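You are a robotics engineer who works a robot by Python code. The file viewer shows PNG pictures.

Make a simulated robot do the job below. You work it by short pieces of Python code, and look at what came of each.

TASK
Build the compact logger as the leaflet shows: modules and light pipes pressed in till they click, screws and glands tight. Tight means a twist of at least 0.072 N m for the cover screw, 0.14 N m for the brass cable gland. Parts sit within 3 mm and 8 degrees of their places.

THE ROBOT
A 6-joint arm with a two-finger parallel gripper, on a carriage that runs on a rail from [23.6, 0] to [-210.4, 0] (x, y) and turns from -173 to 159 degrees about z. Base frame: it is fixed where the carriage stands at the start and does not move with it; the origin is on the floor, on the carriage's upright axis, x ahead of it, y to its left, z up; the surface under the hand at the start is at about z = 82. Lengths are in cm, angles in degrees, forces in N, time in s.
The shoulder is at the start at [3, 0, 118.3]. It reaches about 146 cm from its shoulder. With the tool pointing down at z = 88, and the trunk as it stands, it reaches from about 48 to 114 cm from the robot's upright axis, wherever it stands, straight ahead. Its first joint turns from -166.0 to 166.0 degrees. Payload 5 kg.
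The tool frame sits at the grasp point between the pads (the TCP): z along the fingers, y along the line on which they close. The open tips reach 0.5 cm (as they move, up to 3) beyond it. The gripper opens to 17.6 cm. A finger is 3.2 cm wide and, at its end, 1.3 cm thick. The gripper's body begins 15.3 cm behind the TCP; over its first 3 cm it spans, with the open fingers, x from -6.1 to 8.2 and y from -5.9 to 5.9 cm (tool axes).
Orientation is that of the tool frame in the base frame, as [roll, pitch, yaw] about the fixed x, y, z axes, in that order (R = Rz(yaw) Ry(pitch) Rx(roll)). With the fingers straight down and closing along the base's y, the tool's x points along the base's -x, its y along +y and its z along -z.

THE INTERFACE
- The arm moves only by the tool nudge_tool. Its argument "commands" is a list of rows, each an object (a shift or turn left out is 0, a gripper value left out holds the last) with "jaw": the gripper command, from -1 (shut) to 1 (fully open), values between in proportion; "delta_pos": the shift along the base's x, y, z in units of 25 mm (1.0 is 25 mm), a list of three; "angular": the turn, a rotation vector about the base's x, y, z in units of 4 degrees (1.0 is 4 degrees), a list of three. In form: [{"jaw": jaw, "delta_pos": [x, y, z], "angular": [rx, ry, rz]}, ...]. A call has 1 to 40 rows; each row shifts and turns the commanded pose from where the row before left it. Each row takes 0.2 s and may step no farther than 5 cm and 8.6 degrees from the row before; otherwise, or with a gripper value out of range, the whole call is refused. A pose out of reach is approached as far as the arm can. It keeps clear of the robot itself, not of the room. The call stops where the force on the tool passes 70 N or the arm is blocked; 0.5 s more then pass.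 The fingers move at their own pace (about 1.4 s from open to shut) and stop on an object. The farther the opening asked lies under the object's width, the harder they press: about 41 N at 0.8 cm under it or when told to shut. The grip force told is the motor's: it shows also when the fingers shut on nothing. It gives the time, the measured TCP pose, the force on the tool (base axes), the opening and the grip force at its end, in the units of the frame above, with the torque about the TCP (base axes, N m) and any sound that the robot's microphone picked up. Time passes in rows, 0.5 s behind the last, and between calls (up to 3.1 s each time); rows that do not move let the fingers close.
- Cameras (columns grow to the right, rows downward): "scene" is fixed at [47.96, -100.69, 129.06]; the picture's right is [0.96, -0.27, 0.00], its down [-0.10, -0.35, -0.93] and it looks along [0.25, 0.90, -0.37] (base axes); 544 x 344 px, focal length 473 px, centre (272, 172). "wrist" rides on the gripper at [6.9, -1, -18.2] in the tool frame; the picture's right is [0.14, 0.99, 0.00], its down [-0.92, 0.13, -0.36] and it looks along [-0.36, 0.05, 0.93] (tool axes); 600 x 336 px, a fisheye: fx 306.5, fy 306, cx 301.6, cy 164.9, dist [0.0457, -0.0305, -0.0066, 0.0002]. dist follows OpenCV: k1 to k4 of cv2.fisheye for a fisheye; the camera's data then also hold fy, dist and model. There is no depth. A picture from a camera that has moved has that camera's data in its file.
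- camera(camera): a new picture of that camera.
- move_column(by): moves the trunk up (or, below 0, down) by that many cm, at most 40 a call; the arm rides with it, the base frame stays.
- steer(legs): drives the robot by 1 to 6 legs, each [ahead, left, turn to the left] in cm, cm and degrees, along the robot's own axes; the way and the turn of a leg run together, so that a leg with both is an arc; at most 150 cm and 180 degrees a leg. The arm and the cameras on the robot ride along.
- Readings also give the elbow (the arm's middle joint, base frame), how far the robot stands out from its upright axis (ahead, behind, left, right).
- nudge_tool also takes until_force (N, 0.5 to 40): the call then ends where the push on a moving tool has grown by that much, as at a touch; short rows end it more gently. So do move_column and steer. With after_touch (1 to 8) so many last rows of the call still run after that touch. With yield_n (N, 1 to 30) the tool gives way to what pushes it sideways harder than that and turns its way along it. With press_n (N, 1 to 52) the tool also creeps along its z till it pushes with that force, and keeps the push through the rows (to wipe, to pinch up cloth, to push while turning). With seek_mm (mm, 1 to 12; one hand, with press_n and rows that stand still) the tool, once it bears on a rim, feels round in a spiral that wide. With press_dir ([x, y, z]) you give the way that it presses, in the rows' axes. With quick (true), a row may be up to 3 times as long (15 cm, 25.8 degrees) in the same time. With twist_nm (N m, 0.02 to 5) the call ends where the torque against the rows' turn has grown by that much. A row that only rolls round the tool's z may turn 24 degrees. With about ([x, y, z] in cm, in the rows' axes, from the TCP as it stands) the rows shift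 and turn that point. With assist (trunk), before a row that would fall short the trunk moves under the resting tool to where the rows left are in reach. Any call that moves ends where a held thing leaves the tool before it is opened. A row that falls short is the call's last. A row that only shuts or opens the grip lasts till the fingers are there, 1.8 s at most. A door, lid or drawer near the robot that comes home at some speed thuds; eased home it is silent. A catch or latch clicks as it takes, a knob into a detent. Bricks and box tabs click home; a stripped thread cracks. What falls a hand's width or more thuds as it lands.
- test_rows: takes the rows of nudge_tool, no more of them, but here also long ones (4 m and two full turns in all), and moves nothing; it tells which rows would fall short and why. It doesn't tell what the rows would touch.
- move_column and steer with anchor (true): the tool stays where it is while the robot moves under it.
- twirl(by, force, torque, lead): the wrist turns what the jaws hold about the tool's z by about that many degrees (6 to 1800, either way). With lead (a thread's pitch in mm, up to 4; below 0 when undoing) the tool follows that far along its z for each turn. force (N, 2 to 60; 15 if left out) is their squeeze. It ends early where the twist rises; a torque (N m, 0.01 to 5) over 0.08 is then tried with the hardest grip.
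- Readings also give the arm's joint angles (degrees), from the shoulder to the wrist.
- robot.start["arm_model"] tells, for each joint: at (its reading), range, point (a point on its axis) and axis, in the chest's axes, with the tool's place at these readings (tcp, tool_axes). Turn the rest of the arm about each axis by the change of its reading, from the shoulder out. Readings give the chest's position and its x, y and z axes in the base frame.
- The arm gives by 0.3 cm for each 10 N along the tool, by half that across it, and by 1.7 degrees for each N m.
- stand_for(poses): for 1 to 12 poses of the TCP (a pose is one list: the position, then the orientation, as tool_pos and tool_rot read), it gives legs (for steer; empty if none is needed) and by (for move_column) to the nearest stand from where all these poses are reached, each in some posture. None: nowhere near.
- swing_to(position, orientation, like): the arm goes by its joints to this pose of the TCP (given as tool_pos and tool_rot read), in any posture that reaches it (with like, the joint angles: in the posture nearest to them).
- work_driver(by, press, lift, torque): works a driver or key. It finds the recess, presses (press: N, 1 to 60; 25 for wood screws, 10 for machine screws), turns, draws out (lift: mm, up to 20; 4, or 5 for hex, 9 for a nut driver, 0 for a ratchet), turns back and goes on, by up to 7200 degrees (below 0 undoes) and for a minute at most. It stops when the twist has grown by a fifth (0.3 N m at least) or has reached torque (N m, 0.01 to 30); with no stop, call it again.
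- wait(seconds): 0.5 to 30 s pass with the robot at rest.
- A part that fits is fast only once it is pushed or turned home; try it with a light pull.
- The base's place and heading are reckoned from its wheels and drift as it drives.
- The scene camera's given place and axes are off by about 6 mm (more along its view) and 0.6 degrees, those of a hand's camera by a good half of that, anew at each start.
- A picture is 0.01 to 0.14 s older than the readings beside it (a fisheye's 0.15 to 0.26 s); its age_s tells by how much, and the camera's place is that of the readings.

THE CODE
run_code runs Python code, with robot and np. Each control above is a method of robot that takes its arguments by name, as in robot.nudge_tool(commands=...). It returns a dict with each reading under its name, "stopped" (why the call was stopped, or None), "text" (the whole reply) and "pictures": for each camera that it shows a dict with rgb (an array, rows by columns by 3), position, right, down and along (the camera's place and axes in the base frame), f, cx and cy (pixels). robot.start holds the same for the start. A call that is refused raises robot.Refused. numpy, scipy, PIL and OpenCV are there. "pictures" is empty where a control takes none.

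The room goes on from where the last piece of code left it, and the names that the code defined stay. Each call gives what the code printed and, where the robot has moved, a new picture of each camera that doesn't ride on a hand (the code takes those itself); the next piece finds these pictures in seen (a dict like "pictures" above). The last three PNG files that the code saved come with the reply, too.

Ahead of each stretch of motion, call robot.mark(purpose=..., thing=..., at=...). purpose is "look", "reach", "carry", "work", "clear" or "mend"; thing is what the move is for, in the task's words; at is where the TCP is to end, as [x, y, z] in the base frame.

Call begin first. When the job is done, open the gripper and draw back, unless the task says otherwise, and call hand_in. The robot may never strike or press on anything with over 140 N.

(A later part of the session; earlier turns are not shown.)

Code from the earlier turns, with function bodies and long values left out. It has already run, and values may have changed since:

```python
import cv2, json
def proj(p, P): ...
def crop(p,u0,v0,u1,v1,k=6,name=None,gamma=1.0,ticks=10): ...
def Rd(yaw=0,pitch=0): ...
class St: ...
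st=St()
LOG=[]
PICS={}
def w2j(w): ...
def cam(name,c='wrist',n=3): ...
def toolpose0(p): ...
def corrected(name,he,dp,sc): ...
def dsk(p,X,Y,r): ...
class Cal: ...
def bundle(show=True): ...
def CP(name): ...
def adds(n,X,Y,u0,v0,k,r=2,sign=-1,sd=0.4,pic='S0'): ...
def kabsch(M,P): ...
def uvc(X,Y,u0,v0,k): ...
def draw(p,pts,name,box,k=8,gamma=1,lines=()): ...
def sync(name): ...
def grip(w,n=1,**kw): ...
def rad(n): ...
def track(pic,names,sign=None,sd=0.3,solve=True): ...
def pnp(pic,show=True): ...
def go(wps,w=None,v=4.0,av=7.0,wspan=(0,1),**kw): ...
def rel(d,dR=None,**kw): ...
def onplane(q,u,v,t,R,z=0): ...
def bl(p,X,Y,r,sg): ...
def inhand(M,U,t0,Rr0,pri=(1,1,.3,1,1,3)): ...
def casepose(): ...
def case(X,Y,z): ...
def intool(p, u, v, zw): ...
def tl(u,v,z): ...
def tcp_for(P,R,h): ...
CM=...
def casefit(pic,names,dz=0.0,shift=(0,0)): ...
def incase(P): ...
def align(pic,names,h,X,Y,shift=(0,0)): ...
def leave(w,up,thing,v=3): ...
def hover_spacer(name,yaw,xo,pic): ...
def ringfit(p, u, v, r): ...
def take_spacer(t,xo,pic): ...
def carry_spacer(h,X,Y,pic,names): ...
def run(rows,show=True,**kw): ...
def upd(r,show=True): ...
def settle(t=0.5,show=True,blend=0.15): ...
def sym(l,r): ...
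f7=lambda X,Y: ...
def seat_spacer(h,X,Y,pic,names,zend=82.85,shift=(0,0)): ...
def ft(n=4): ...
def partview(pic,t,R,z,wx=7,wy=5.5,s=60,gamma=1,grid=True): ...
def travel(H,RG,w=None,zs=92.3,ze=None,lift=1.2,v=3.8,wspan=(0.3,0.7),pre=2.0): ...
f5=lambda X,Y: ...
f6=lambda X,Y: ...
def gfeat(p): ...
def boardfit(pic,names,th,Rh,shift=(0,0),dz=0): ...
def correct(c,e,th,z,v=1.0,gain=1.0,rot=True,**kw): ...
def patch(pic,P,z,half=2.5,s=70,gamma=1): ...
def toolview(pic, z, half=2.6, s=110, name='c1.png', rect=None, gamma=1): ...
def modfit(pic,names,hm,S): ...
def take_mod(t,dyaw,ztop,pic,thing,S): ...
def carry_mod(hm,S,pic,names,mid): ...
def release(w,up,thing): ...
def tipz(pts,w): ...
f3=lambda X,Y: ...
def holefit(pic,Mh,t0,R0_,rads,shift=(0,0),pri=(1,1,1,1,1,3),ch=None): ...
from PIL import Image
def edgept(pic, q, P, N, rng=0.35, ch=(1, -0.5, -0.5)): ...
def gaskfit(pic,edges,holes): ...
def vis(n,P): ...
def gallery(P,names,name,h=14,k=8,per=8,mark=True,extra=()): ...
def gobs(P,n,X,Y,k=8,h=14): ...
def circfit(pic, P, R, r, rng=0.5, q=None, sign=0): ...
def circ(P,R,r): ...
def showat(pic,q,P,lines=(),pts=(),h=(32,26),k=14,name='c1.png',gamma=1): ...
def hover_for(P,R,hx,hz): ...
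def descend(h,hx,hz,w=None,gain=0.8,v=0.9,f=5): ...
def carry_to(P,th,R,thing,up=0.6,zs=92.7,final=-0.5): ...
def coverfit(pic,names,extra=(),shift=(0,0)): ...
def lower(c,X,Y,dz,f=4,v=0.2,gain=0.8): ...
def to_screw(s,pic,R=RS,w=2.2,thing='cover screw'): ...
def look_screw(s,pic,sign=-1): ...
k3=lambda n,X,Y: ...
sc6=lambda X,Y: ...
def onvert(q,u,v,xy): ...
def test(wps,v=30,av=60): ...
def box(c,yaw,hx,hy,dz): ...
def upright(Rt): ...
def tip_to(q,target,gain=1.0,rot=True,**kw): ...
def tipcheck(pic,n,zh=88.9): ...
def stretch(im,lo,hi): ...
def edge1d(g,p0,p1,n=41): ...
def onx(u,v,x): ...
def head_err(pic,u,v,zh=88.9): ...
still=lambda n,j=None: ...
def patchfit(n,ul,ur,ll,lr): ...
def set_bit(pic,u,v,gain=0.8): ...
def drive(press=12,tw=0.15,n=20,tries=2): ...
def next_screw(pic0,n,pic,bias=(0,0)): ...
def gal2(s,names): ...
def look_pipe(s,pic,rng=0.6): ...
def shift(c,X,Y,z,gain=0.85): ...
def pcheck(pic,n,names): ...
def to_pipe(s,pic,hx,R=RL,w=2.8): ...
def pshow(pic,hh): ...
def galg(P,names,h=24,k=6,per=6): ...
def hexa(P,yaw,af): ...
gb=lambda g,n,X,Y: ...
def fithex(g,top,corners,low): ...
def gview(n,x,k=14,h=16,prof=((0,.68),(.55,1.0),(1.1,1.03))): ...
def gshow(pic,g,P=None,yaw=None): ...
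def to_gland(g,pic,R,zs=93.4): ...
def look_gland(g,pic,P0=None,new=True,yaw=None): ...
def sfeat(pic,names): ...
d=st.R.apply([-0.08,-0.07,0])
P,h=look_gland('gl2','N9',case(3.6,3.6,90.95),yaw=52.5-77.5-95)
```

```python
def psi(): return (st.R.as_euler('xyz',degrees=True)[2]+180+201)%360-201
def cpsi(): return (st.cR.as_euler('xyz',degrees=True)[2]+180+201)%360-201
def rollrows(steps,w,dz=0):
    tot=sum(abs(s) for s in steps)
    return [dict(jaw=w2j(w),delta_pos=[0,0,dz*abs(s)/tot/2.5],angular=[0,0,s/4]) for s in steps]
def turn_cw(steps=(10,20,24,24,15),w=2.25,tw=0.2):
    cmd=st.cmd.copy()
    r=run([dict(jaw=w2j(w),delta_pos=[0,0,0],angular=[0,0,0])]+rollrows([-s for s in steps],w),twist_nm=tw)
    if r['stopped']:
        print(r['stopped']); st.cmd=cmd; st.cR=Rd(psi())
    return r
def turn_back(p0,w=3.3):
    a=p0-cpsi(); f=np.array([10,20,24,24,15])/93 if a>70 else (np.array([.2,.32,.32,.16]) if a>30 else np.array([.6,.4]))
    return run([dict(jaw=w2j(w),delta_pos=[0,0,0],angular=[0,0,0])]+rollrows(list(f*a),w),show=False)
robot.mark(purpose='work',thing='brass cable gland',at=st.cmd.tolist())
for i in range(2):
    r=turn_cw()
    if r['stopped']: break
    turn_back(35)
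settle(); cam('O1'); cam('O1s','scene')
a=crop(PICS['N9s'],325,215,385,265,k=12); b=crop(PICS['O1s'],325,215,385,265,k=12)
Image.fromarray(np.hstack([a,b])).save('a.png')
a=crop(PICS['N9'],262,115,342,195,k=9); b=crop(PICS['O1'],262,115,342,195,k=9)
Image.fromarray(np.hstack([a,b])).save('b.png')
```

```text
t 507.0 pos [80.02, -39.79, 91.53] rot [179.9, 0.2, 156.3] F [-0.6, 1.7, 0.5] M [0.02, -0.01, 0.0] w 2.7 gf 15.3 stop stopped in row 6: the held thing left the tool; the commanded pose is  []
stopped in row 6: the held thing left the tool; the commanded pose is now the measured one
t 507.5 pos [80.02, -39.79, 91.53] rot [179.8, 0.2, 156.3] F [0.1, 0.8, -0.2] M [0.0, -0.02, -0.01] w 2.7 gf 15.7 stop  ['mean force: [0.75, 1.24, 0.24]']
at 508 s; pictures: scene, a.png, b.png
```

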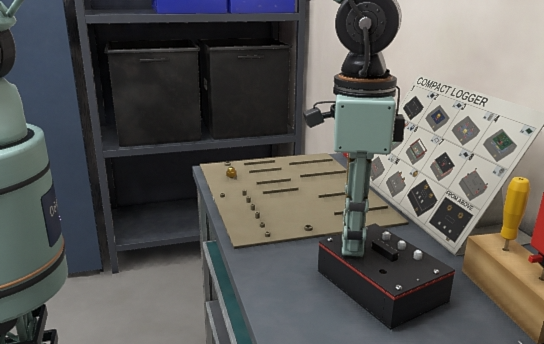

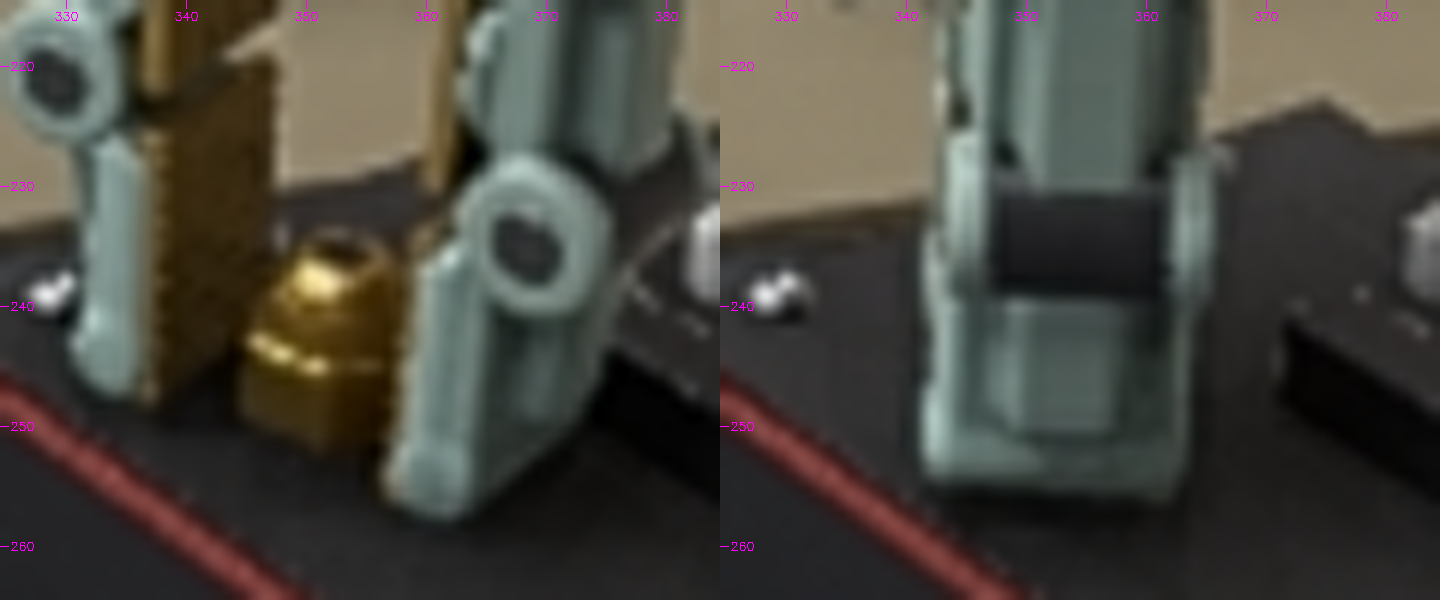

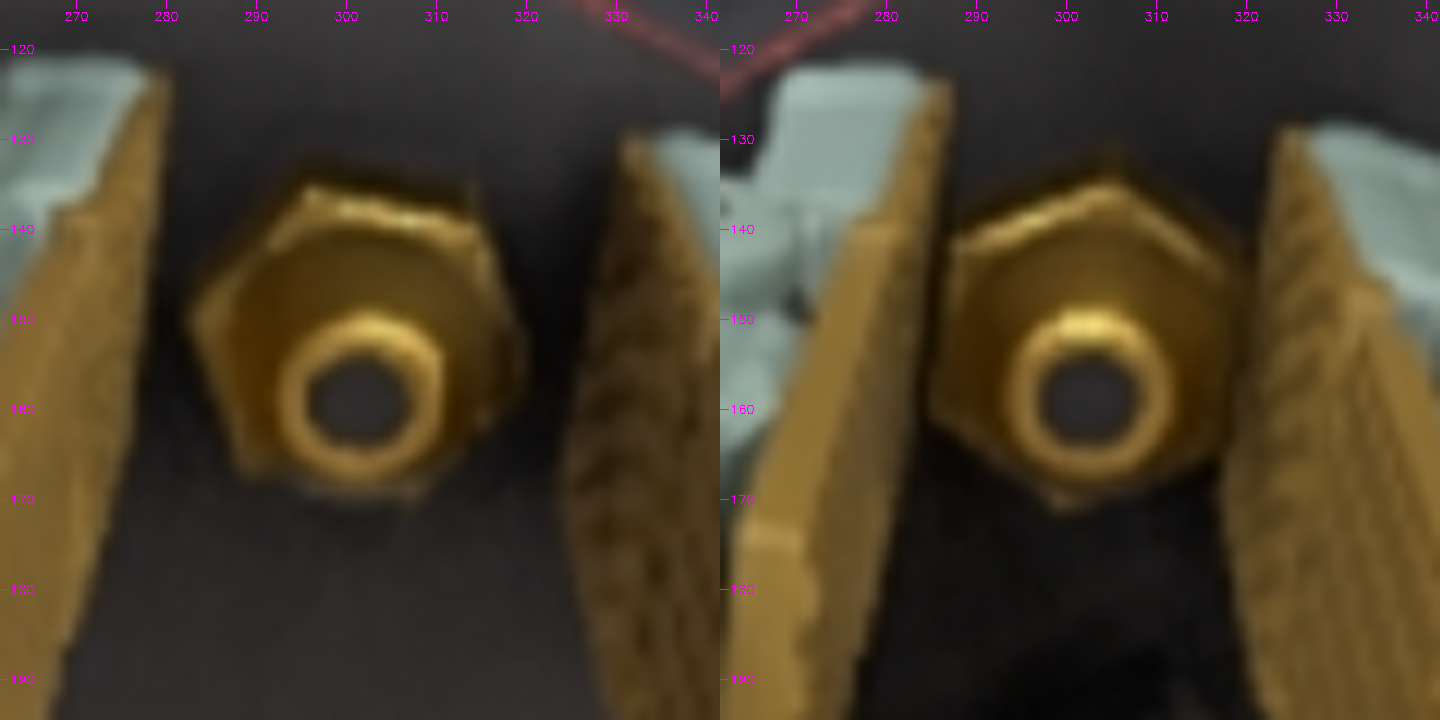

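```python
print(st.last['text'])
print(LOG[-2]['text'])
P0=np.array([80.17,-39.81,90.95])
for n in ['N9','O1']:
    look_gland('gl2',n,P0,new=False,yaw=0)
```

```text
t: 507.5
tool_pos: [80.02, -39.79, 91.53]
tool_rot: [179.8, 0.2, 156.3]
ft_force: [0.1, 0.8, -0.2]
mean force: [0.75, 1.24, 0.24]
moment: [0.0, -0.02, -0.01]
grip_width: 2.7
grip_force: 15.7
joint angles: [32.8, 42.2, 0.0, 108.1, 0.4, 29.5, -9.3]
elbow: [56.99, -25.32, 163.49]
trunk travel left (down, up): [-15.0, 20.0]
robot x, y, heading: [14.47, 0.09, 0.2]
stands out: [72.6, 247.8, 35.3, 47.1]
chest position: [14.35, 0.11, 118.31]
chest axes: [[1.0, 0.0041, 0.0], [-0.0041, 1.0, -0.0001], [0.0, 0.0001, 1.0]]
t: 507.0
tool_pos: [80.02, -39.79, 91.53]
tool_rot: [179.9, 0.2, 156.3]
ft_force: [-0.6, 1.7, 0.5]
moment: [0.02, -0.01, 0.0]
grip_width: 2.7
grip_force: 15.3
joint angles: [32.8, 42.2, 0.0, 108.1, 0.4, 29.5, -9.3]
elbow: [56.99, -25.32, 163.49]
joints allow a turn about the tool's z of: [180.0, -160.0]
trunk travel left (down, up): [-15.0, 20.0]
robot x, y, heading: [14.47, 0.09, 0.2]
stands out: [72.6, 247.8, 35.3, 47.1]
chest position: [14.35, 0.11, 118.31]
chest axes: [[1.0, 0.0042, 0.0], [-0.0042, 1.0, -0.0001], [0.0, 0.0001, 1.0]]
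stopped in row 6: the held thing left the tool; the commanded pose is now the measured one
gl2 (301.4, 159.2) [ 80.2   -39.821  90.95 ] in tool [-0.118 -0.02   0.634]
gl2 (302.5, 159.1) [ 80.134 -39.858  90.95 ] in tool [-0.072  0.046  0.57 ]
at 508 s; pictures: c1.png
```

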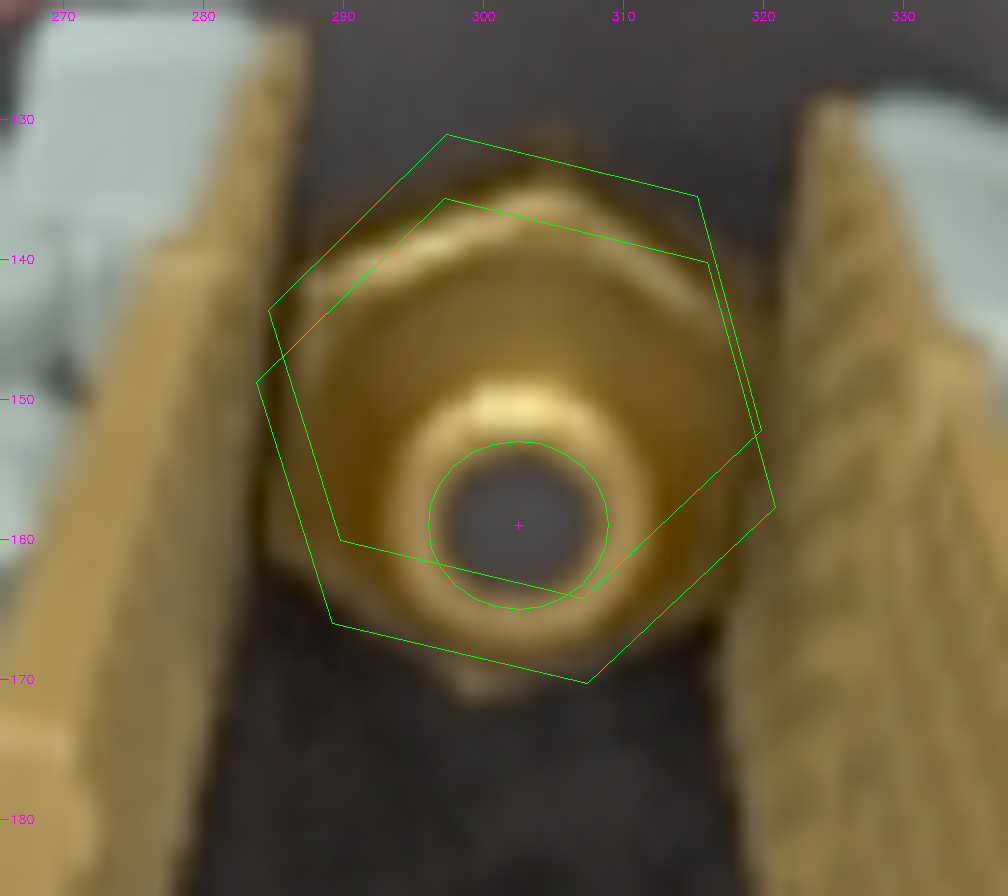

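```python
st.cmd=st.pos.copy(); st.cR=Rd(psi())
d=np.array([80.17,-39.83,91.56])-st.cmd
rows=[dict(jaw=w2j(1.8),delta_pos=[0,0,0],angular=[0,0,0])]+rollrows([-9,-16,-9],1.8)
rows[1]['delta_pos']=(d/2.5).tolist()
r=run(rows,twist_nm=0.2)
cam('O2')
if not r['stopped']:
    turn_back(35); cam('O3'); cam('O3s','scene')
    r=turn_cw(w=1.8); cam('O4')
ims=[crop(PICS[n],272,122,332,182,k=7) for n in ['O1','O2','O3','O4'] if n in PICS]
Image.fromarray(np.hstack(ims)).save('a.png')
```

```text
t 508.9 pos [80.05, -39.77, 91.51] rot [180.0, 0.0, 122.8] F [-1.5, 4.5, 0.1] M [0.08, 0.0, 0.04] w 2.71 gf 38.6 stop  []
t 513.4 pos [80.17, -39.84, 91.61] rot [179.7, 0.0, 122.2] F [-1.4, 2.4, 0.7] M [-0.03, 0.09, 0.04] w 2.32 gf 23.5 stop  []
at 513 s; pictures: scene, a.png
```

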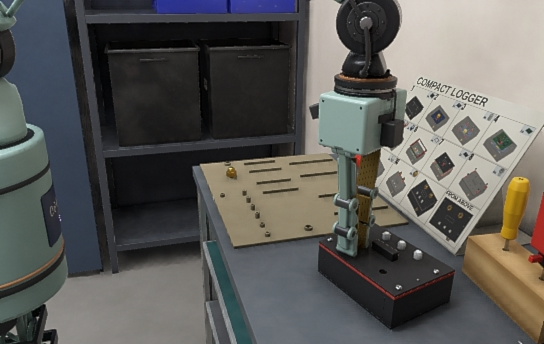

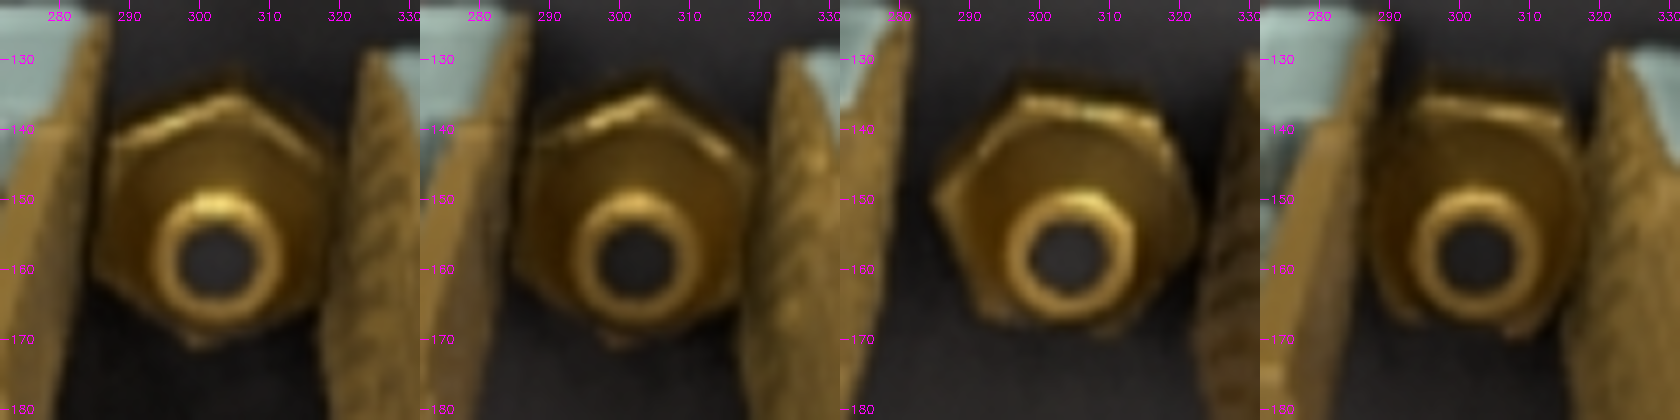

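```python
for i in range(3):
    turn_back(35)
    r=turn_cw(w=1.7)
    if r['stopped']: break
if not r['stopped']:
    turn_back(35); cam('O5'); cam('O5s','scene',5)
    a=crop(PICS['N9s'],335,222,370,262,k=16); b=crop(PICS['O3s'],335,222,370,262,k=16); c=crop(PICS['O5s'],335,222,370,262,k=16)
    Image.fromarray(np.hstack([a,b,c])).save('a.png')
    ims=[crop(PICS[n],272,122,332,182,k=8) for n in ['N9','O3','O5']]
    Image.fromarray(np.hstack(ims)).save('b.png')
```

```text
t 517.9 pos [80.09, -39.79, 91.53] rot [179.9, 0.0, 122.3] F [-4.7, 6.9, -0.7] M [0.11, 0.12, 0.0] w 2.67 gf 32.2 stop  []
t 522.9 pos [80.05, -39.87, 91.57] rot [179.9, 0.1, 122.0] F [-2.3, 0.6, 1.1] M [0.04, 0.02, 0.04] w 2.3 gf 24.1 stop  []
t 527.2 pos [80.03, -39.86, 91.29] rot [179.8, -0.4, 122.3] F [-0.8, 4.8, 1.1] M [0.17, 0.13, 0.01] w 2.7 gf 32.8 stop  []
at 530 s; pictures: scene, a.png, b.png
```

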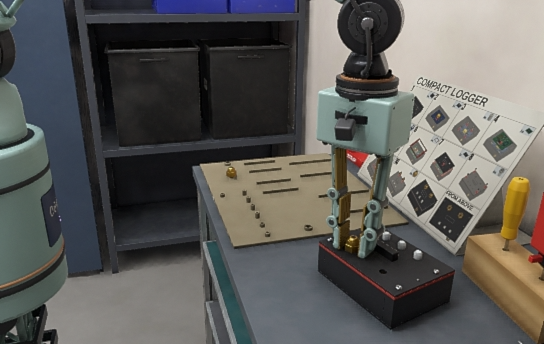

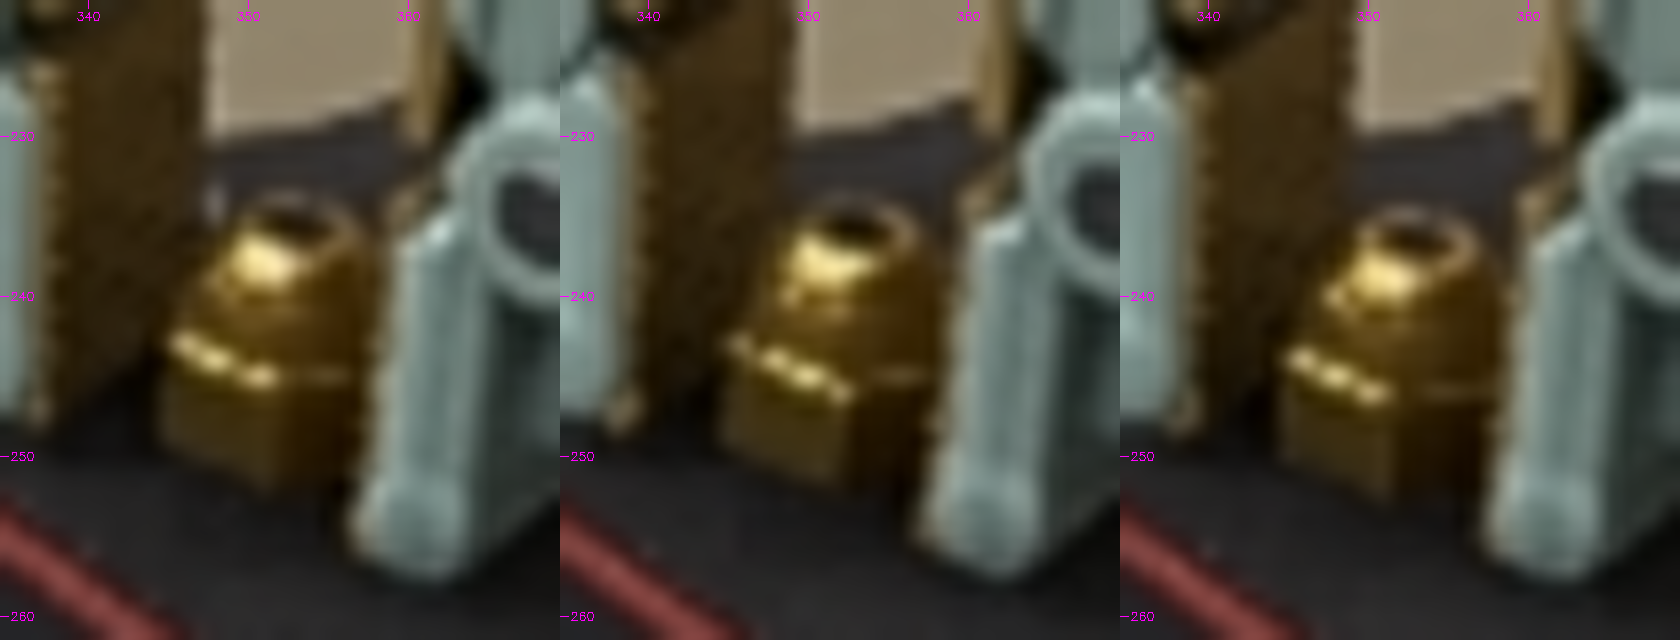

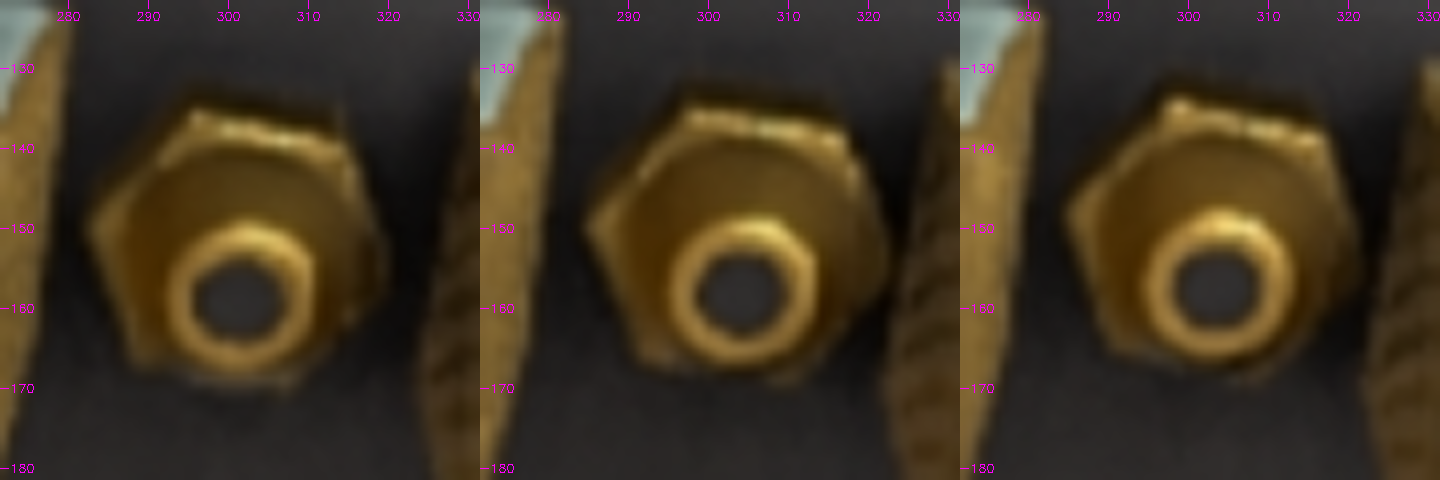

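```python
for l in LOG[-8:]: print(l['t'],l['tool_pos'],l['tool_rot'],l['ft_force'],l['moment'],l['grip_width'],l['grip_force'],l['stopped'])
print(st.cmd, cpsi())
def sshift(a,b,box=(346,232,358,242),k=10):
    u0,v0,u1,v1=box
    A=cv2.resize(PICS[a]['rgb'][v0:v1,u0:u1].astype(np.float32),None,fx=k,fy=k,interpolation=cv2.INTER_CUBIC)
    B=cv2.resize(PICS[b]['rgb'][v0-2:v1+7,u0-2:u1+2].astype(np.float32),None,fx=k,fy=k,interpolation=cv2.INTER_CUBIC)
    m=cv2.matchTemplate(B,A,cv2.TM_CCOEFF_NORMED); _,mx,_,loc=cv2.minMaxLoc(m)
    return loc[0]/k-2,loc[1]/k-2,round(mx,3)
print(sshift('N9s','O3s'),sshift('N9s','O5s'))
q=CP('O5s'); print(proj(q,np.array([80.17,-39.81,90.95])),proj(q,np.array([80.17,-39.81,89.95])))
```

```text
513.4 [80.17, -39.84, 91.61] [179.7, 0.0, 122.2] [-1.4, 2.4, 0.7] [-0.03, 0.09, 0.04] 2.32 23.5 None
515.7 [80.14, -39.91, 91.59] [179.8, 0.1, -144.5] [-1.0, -0.4, 0.3] [0.0, -0.04, 0.0] 3.39 0.0 None
517.9 [80.09, -39.79, 91.53] [179.9, 0.0, 122.3] [-4.7, 6.9, -0.7] [0.11, 0.12, 0.0] 2.67 32.2 None
520.7 [80.11, -39.94, 91.58] [179.8, 0.2, -144.8] [-1.0, -0.7, 0.5] [-0.01, -0.02, -0.01] 3.34 0.1 None
522.9 [80.05, -39.87, 91.57] [179.9, 0.1, 122.0] [-2.3, 0.6, 1.1] [0.04, 0.02, 0.04] 2.3 24.1 None
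525.0 [80.15, -39.86, 91.59] [179.8, 0.2, -144.3] [-0.8, -0.3, 0.8] [-0.04, -0.02, 0.01] 3.33 0.0 None
527.2 [80.03, -39.86, 91.29] [179.8, -0.4, 122.3] [-0.8, 4.8, 1.1] [0.17, 0.13, 0.01] 2.7 32.8 None
529.9 [80.11, -39.91, 91.54] [179.8, 0.4, -144.5] [-0.2, 0.0, -0.2] [0.05, -0.01, -0.01] 3.35 0.0 None
[ 80.17 -39.83  91.56] 34.99999999999997
(0.0, 0.10000000000000009, 0.96) (0.0, 0.8999999999999999, 0.96)
[353.419 235.733] [352.973 241.084]
at 530 s; pictures: none, as the robot has not moved
```

```python
for i in range(8):
    r=turn_cw(w=1.7)
    if r['stopped']: break
    turn_back(35)
if not r['stopped']:
    cam('O6'); cam('O6s','scene',5); print(sshift('N9s','O6s'))
    a=crop(PICS['N9s'],335,222,370,262,k=16); b=crop(PICS['O5s'],335,222,370,262,k=16); c=crop(PICS['O6s'],335,222,370,262,k=16)
    Image.fromarray(np.hstack([a,b,c])).save('a.png')
    ims=[crop(PICS[n],272,122,332,182,k=8) for n in ['N9','O5','O6']]
    Image.fromarray(np.hstack(ims)).save('b.png')
```

```text
t 532.1 pos [80.04, -39.69, 91.49] rot [-180.0, 0.2, 122.4] F [-1.6, 3.6, 0.1] M [0.14, 0.15, -0.02] w 2.36 gf 24.2 stop  []
t 537.1 pos [80.19, -39.76, 91.52] rot [179.9, 0.3, 122.2] F [0.4, 0.1, -0.8] M [0.0, 0.0, 0.04] w 2.67 gf 32.6 stop  []
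t 541.4 pos [80.24, -39.87, 91.47] rot [179.9, 0.2, 122.0] F [0.3, 0.1, 0.3] M [-0.01, -0.06, -0.05] w 2.36 gf 24.4 stop  []
t 545.7 pos [80.15, -39.99, 91.54] rot [179.8, 0.3, 122.3] F [0.1, 0.7, -0.3] M [0.0, -0.01, 0.03] w 2.68 gf 32.7 stop  []
t 550.3 pos [80.13, -39.95, 91.53] rot [179.9, 0.2, 121.9] F [-2.2, 1.9, 0.3] M [0.03, -0.07, 0.01] w 2.36 gf 24.3 stop  []
t 554.8 pos [80.14, -39.88, 91.41] rot [-180.0, 0.3, 122.4] F [-2.4, 2.1, -0.5] M [0.01, -0.09, 0.06] w 2.67 gf 32.8 stop  []
t 558.6 pos [80.24, -39.93, 91.38] rot [179.6, 0.1, -169.6] F [1.1, 1.1, 0.3] M [0.05, -0.09, -0.08] w 2.34 gf 33.3 stop stopped in row 4: the torque grew by the amount asked; the commanded p []
stopped in row 4: the torque grew by the amount asked; the commanded pose is now the measured one
at 559 s; pictures: scene
```

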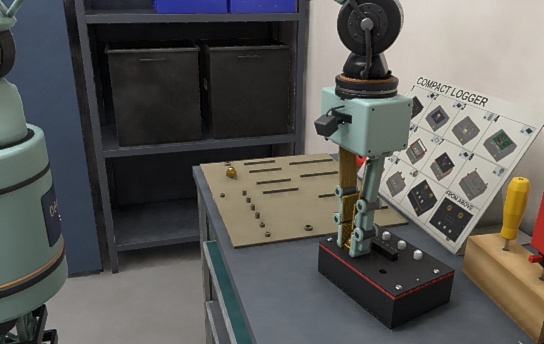

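```python
print(st.last['text'])
cam('O6'); cam('O6s','scene',5); print(sshift('N9s','O6s',(346,232,353,242)))
a=crop(PICS['N9s'],335,222,370,262,k=16); b=crop(PICS['O5s'],335,222,370,262,k=16); c=crop(PICS['O6s'],335,222,370,262,k=16)
Image.fromarray(np.hstack([a,b,c])).save('a.png')
ims=[crop(PICS[n],272,122,332,182,k=8) for n in ['N9','O5','O6']]
Image.fromarray(np.hstack(ims)).save('b.png')
Image.fromarray(PICS['O6']['rgb']).resize((1200,672)).save('c.png')
```

```text
t: 558.6
tool_pos: [80.24, -39.93, 91.38]
tool_rot: [179.6, 0.1, -169.6]
ft_force: [1.1, 1.1, 0.3]
moment: [0.05, -0.09, -0.08]
grip_width: 2.34
grip_force: 33.3
joint angles: [32.8, 42.4, 0.0, 107.7, 0.6, 30.0, -43.5]
elbow: [57.12, -25.34, 163.17]
joints allow a turn about the tool's z of: [210.0, -130.0]
trunk travel left (down, up): [-15.0, 20.0]
robot x, y, heading: [14.47, 0.09, 0.2]
stands out: [72.8, 247.8, 35.3, 47.2]
chest position: [14.35, 0.11, 118.31]
chest axes: [[1.0, 0.004, 0.0], [-0.004, 1.0, -0.0001], [0.0, 0.0001, 1.0]]
stopped in row 4: the torque grew by the amount asked; the commanded pose is now the measured one
(-1.8, 2.0, 0.718)
at 559 s; pictures: a.png, b.png, c.png
```

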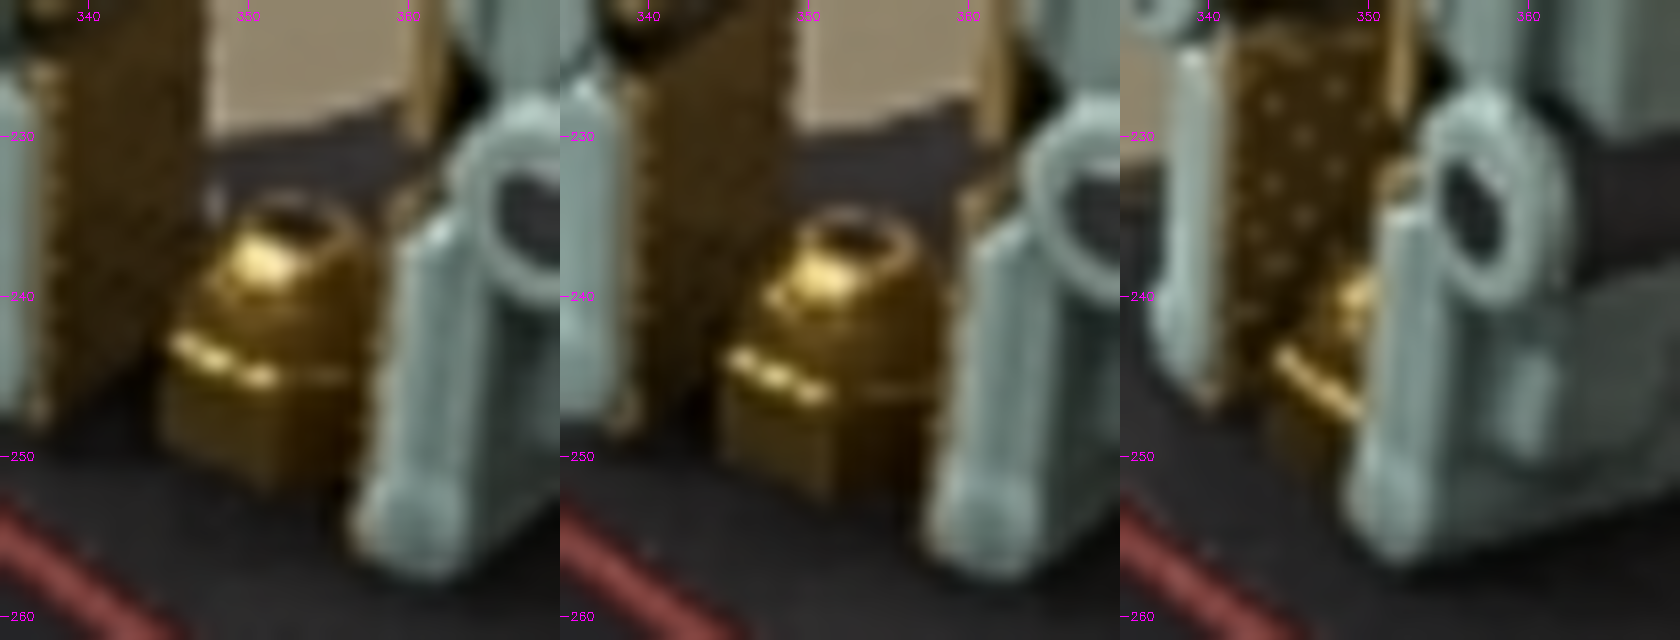

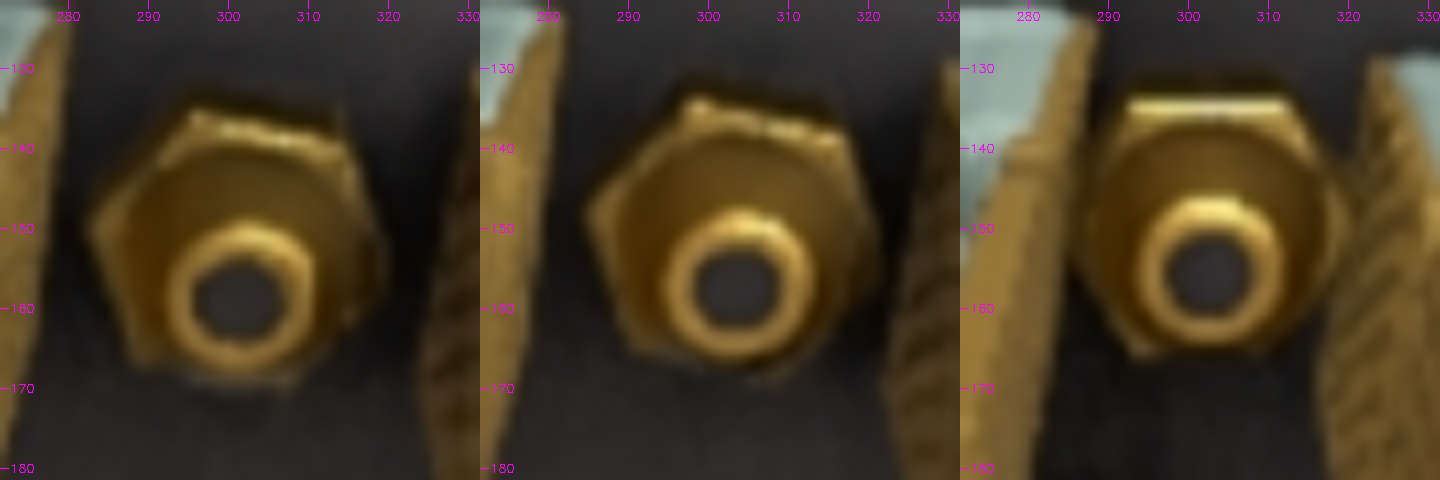

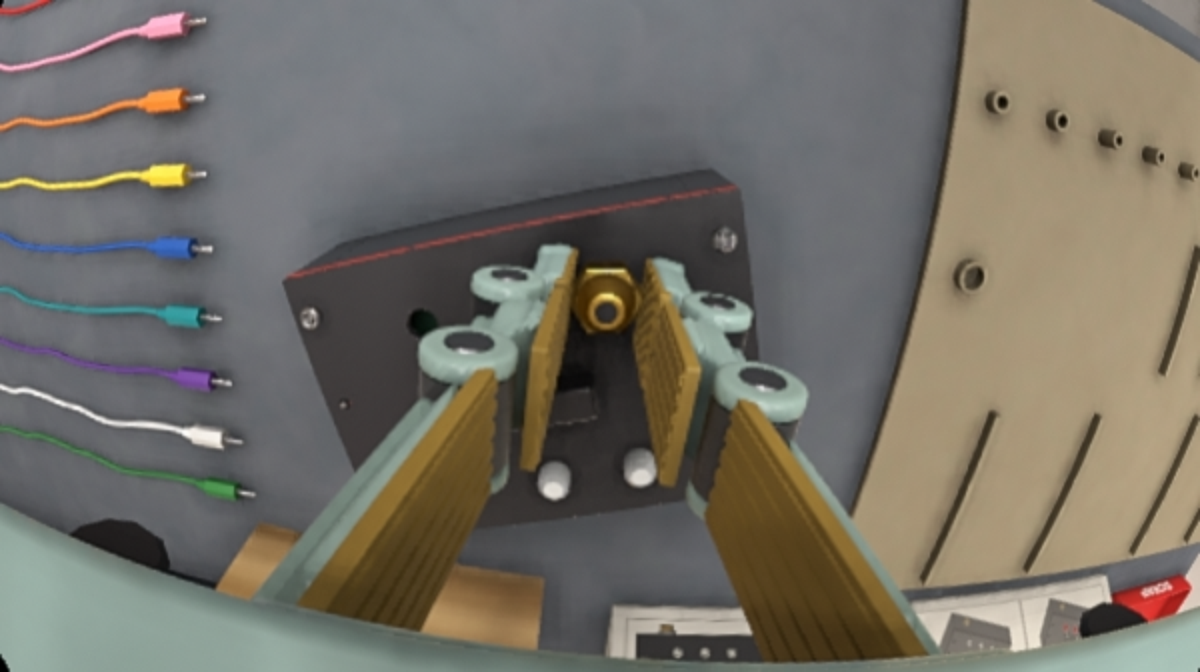

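```python
st.cmd=st.pos.copy(); st.cR=Rd(psi())
r=run(rollrows([-1,-1,-1,-1],1.7),twist_nm=0.4)
print(r['stopped'],psi())
cam('O7')
ims=[crop(PICS[n],272,122,332,182,k=8) for n in ['O4','O6','O7']]
Image.fromarray(np.hstack(ims)).save('b.png')
```

```text
t 560.3 pos [80.23, -39.94, 91.38] rot [179.6, 0.1, -172.9] F [3.1, 1.0, 0.9] M [0.05, -0.03, 0.22] w 2.36 gf 24.6 stop  []
None 7.099999999999994
at 560 s; pictures: scene, b.png
```

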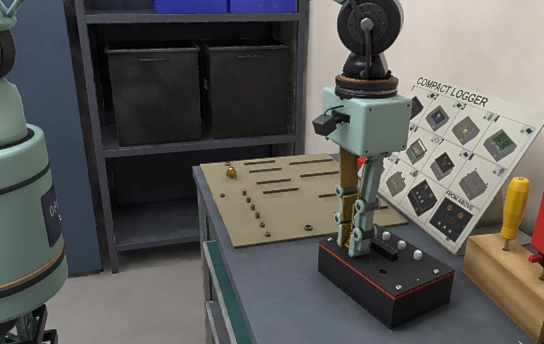

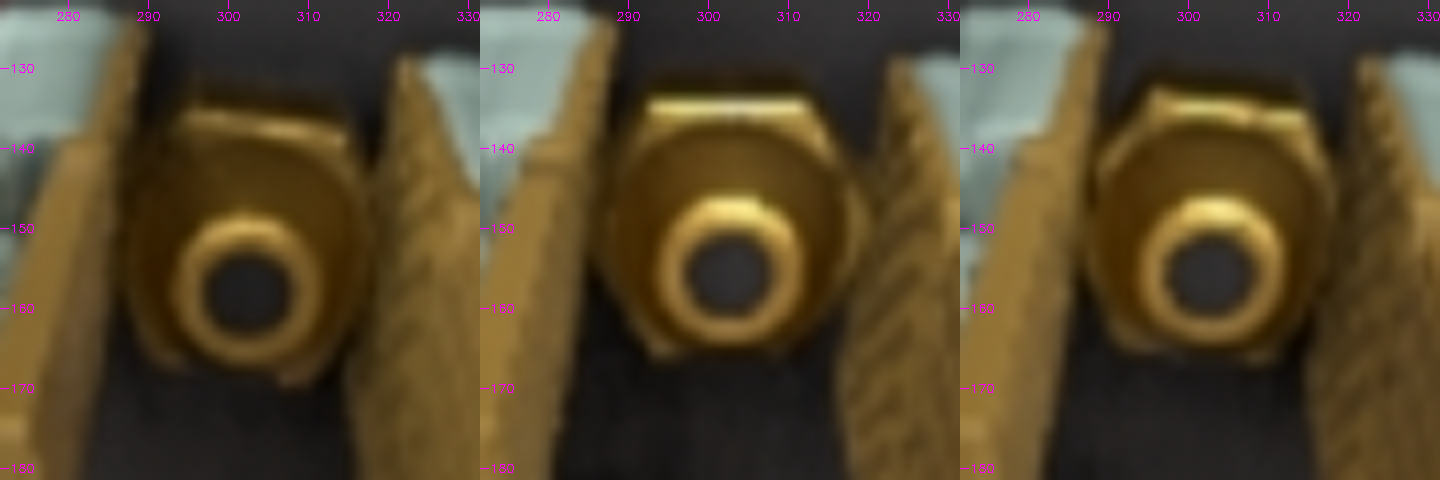

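```python
r=settle(blend=0)
cam('O8',n=5); cam('O8s','scene',7)
a=crop(PICS['N9s'],335,222,370,262,k=20,gamma=0.6); b=crop(PICS['O8s'],335,222,370,262,k=20,gamma=0.6)
Image.fromarray(np.hstack([a,b])).save('a.png')
q=coverfit('O8',['d2','G2'] if False else ['d2'],extra=sfeat('O8',['s1','s2','s3','s4'][:0])) if False else CP('O8')
for z in (90.35,90.5,90.65):
    P,h=look_gland('gl2','O8',np.array([80.17,-39.84,z]),new=False,yaw=psi()+90)
    print(z,incase(P))
print(CM)
```

```text
t 560.8 pos [80.22, -39.94, 91.38] rot [179.6, 0.2, -172.9] F [3.4, 3.1, -0.1] M [0.03, -0.05, 0.19] w 2.36 gf 24.9 stop  ['mean force: [3.86, 2.36, 0.13]']
gl2 (302.8, 156.1) [ 80.267 -39.845  90.35 ] in tool [-0.038  0.063  1.048]
90.35 [ 3.468  3.515 90.35 ]
gl2 (302.8, 156.1) [ 80.213 -39.86   90.5  ] in tool [0.017 0.056 0.898]
90.5 [ 3.468  3.571 90.5  ]
gl2 (302.8, 156.1) [ 80.162 -39.876  90.65 ] in tool [0.069 0.048 0.748]
90.65 [ 3.466  3.624 90.65 ]
{'h1': (8.1, 4.8, 88.1), 'h2': (8.1, -3.2, 88.1), 'h3': (-8.1, 4.8, 88.1), 'h4': (-8.1, -3.2, 88.1), 'p1': (4.6, -3.4, 86.2), 'p2': (-4.6, -3.4, 86.2), 'p3': (-3.4, 3.4, 86.2), 'p4': (3.4, 3.4, 86.2), 'd1': (8.1, 0.8, 88.36), 'd2': (-8.1, 0.8, 88.36), 'G1': (3.6, 3.6, 88.1), 'G2': (-3.6, 3.6, 88.1), 'L1': (3.6, -4.0, 88.1), 'L2': (0, -4.0, 88.1), 'L3': (-3.6, -4.0, 88.1), 's1': (8.1, 4.8, 88.45), 's2': (8.1, -3.2, 88.45), 's3': (-8.1, 4.8, 88.45), 's4': (-8.1, -3.2, 88.45)}
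at 561 s; pictures: scene, a.png, c1.png
```

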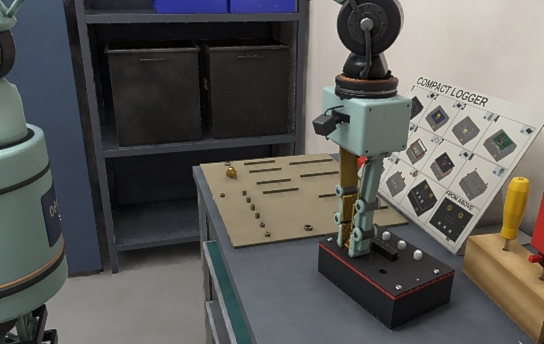

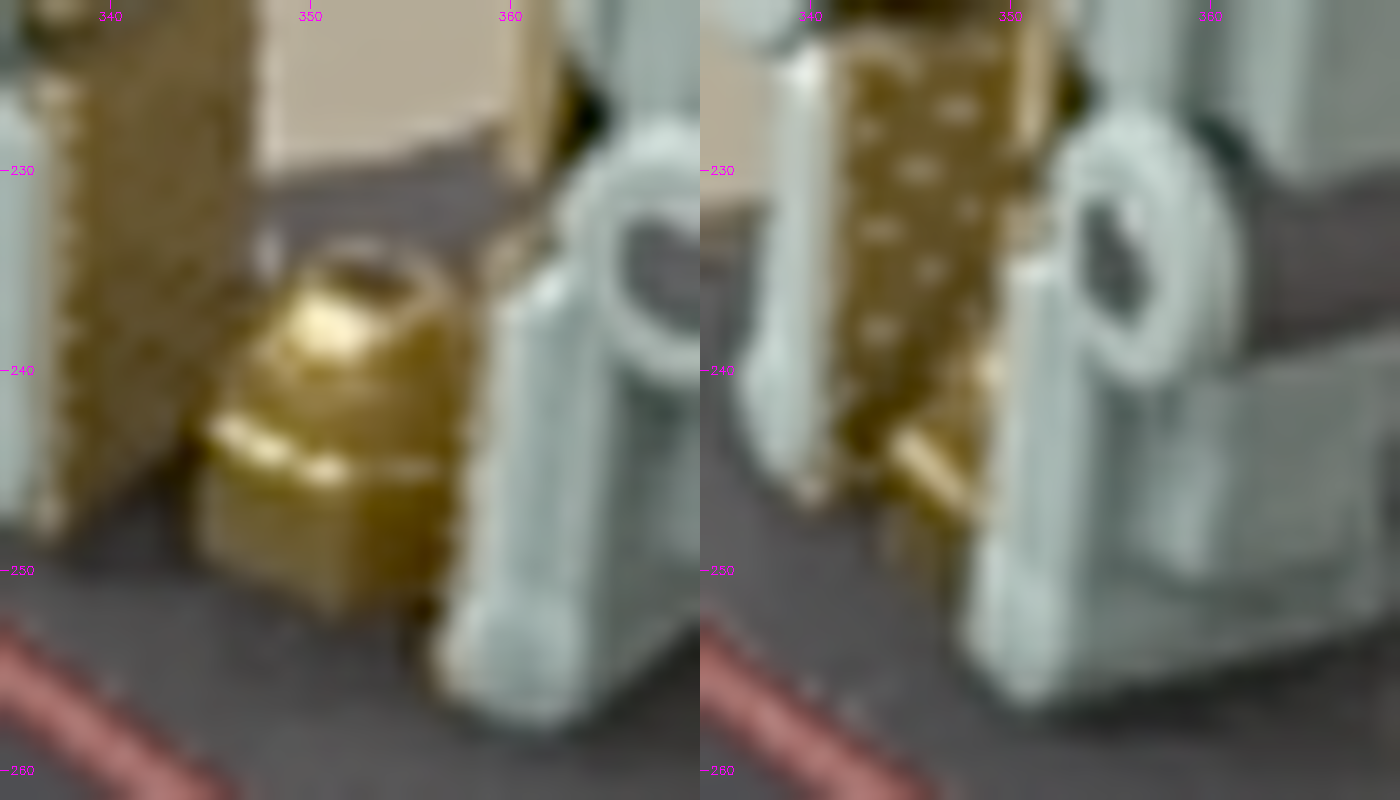

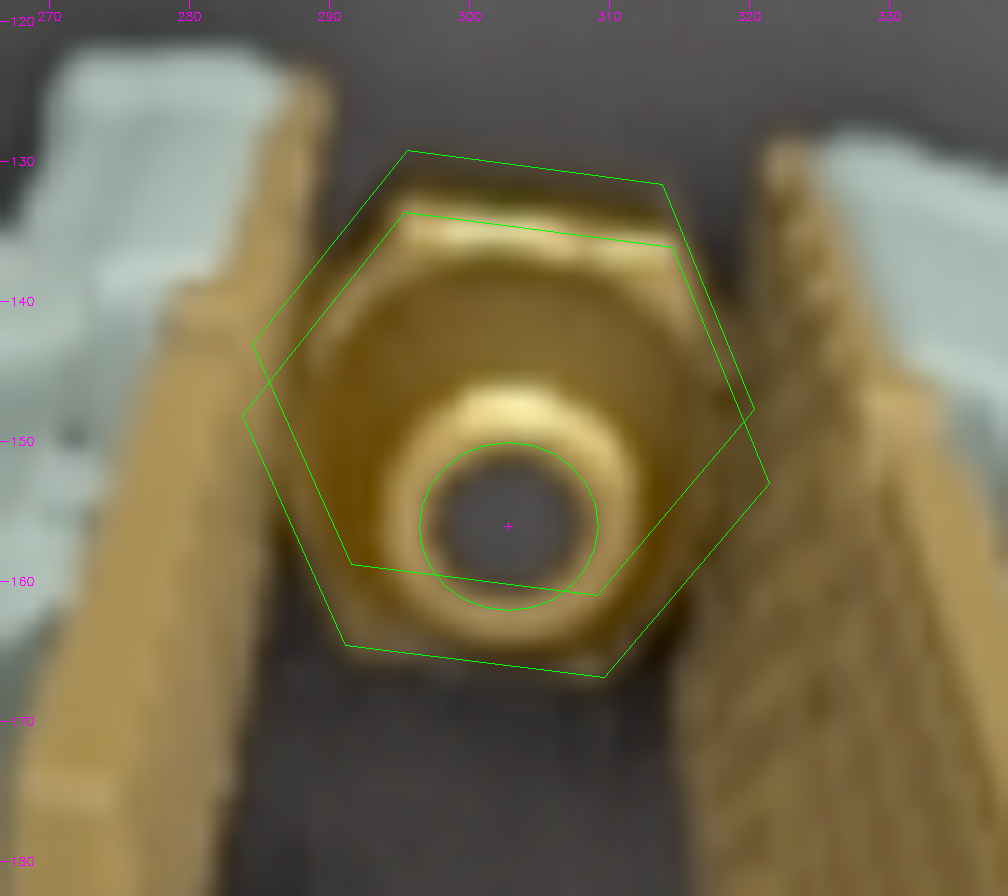

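```python
r=run(rollrows([-.75]*4,1.7),twist_nm=0.18)
print(r['stopped'],psi())
cam('O9',n=4)
ims=[crop(PICS[n],272,122,332,182,k=10) for n in ['O8','O9']]
Image.fromarray(np.hstack(ims)).save('b.png')
```

```text
t 562.3 pos [80.21, -39.95, 91.38] rot [179.5, 0.1, -175.6] F [-0.6, 0.6, -0.3] M [0.02, -0.05, 0.1] w 2.36 gf 25.3 stop stopped in row 4: the torque grew by the amount asked; the commanded p []
stopped in row 4: the torque grew by the amount asked; the commanded pose is now the measured one 4.400000000000006
at 562 s; pictures: scene, b.png
```

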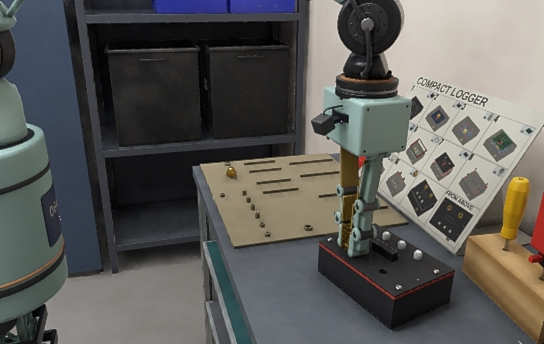

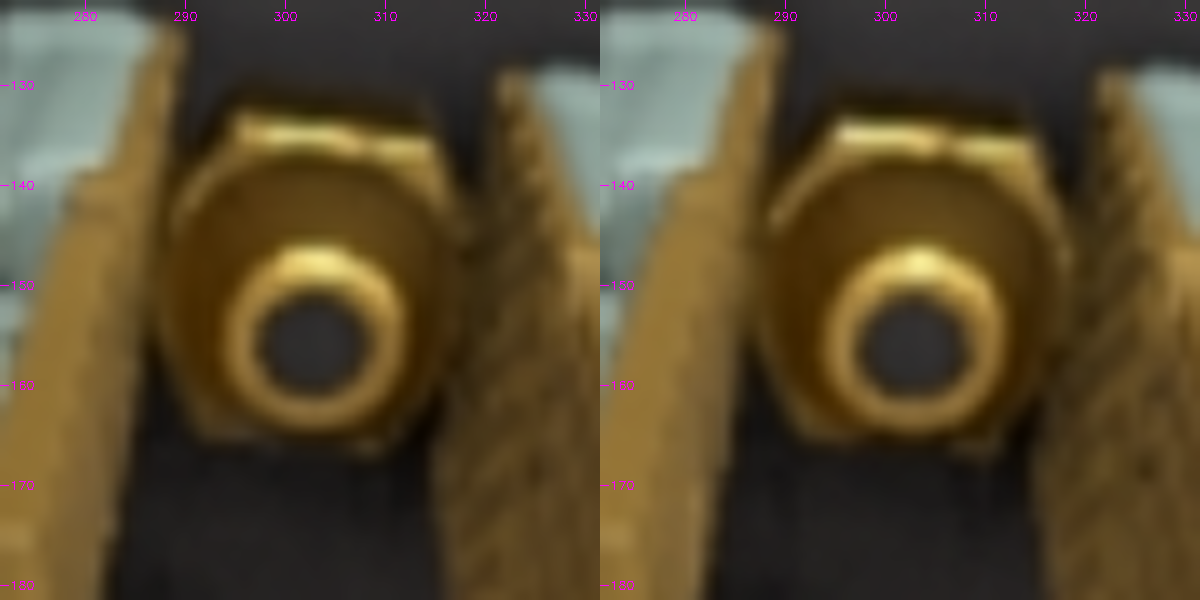

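```python
st.cmd=st.pos.copy(); st.cR=Rd(psi())
leave(3.4,2.8,'brass cable gland')
P,h=to_gland('gl1','P1',Rd(83.7),zs=94.3)
Image.fromarray(PICS['P1']['rgb']).resize((1200,672)).save('a.png')
cam('P1s','scene',7); print(sshift('N9s','P1s',(347,234,358,242)))
a=crop(PICS['N9s'],335,222,370,262,k=20,gamma=0.6); b=crop(PICS['P1s'],335,222,370,262,k=20,gamma=0.6)
Image.fromarray(np.hstack([a,b])).save('b.png')
print(st.pos,st.cmd)
```

```text
t 567.6 pos [69.45, 10.14, 88.9] rot [179.5, 0.4, -96.4] F [0.1, -1.1, -0.6] M [0.0, 0.0, -0.05] w 3.91 gf 0.0 stop  ['mean force: [0.24, 0.34, -0.05]']
gl1 (301.3, 142.9) [69.533 10.128 85.599] in tool [ 0.193 -0.079  3.241]
(-0.19999999999999996, 2.2, 0.914)
[69.45 10.14 88.9 ] [69.614 10.018 88.985]
at 568 s; pictures: scene, c1.png, a.png, b.png
```

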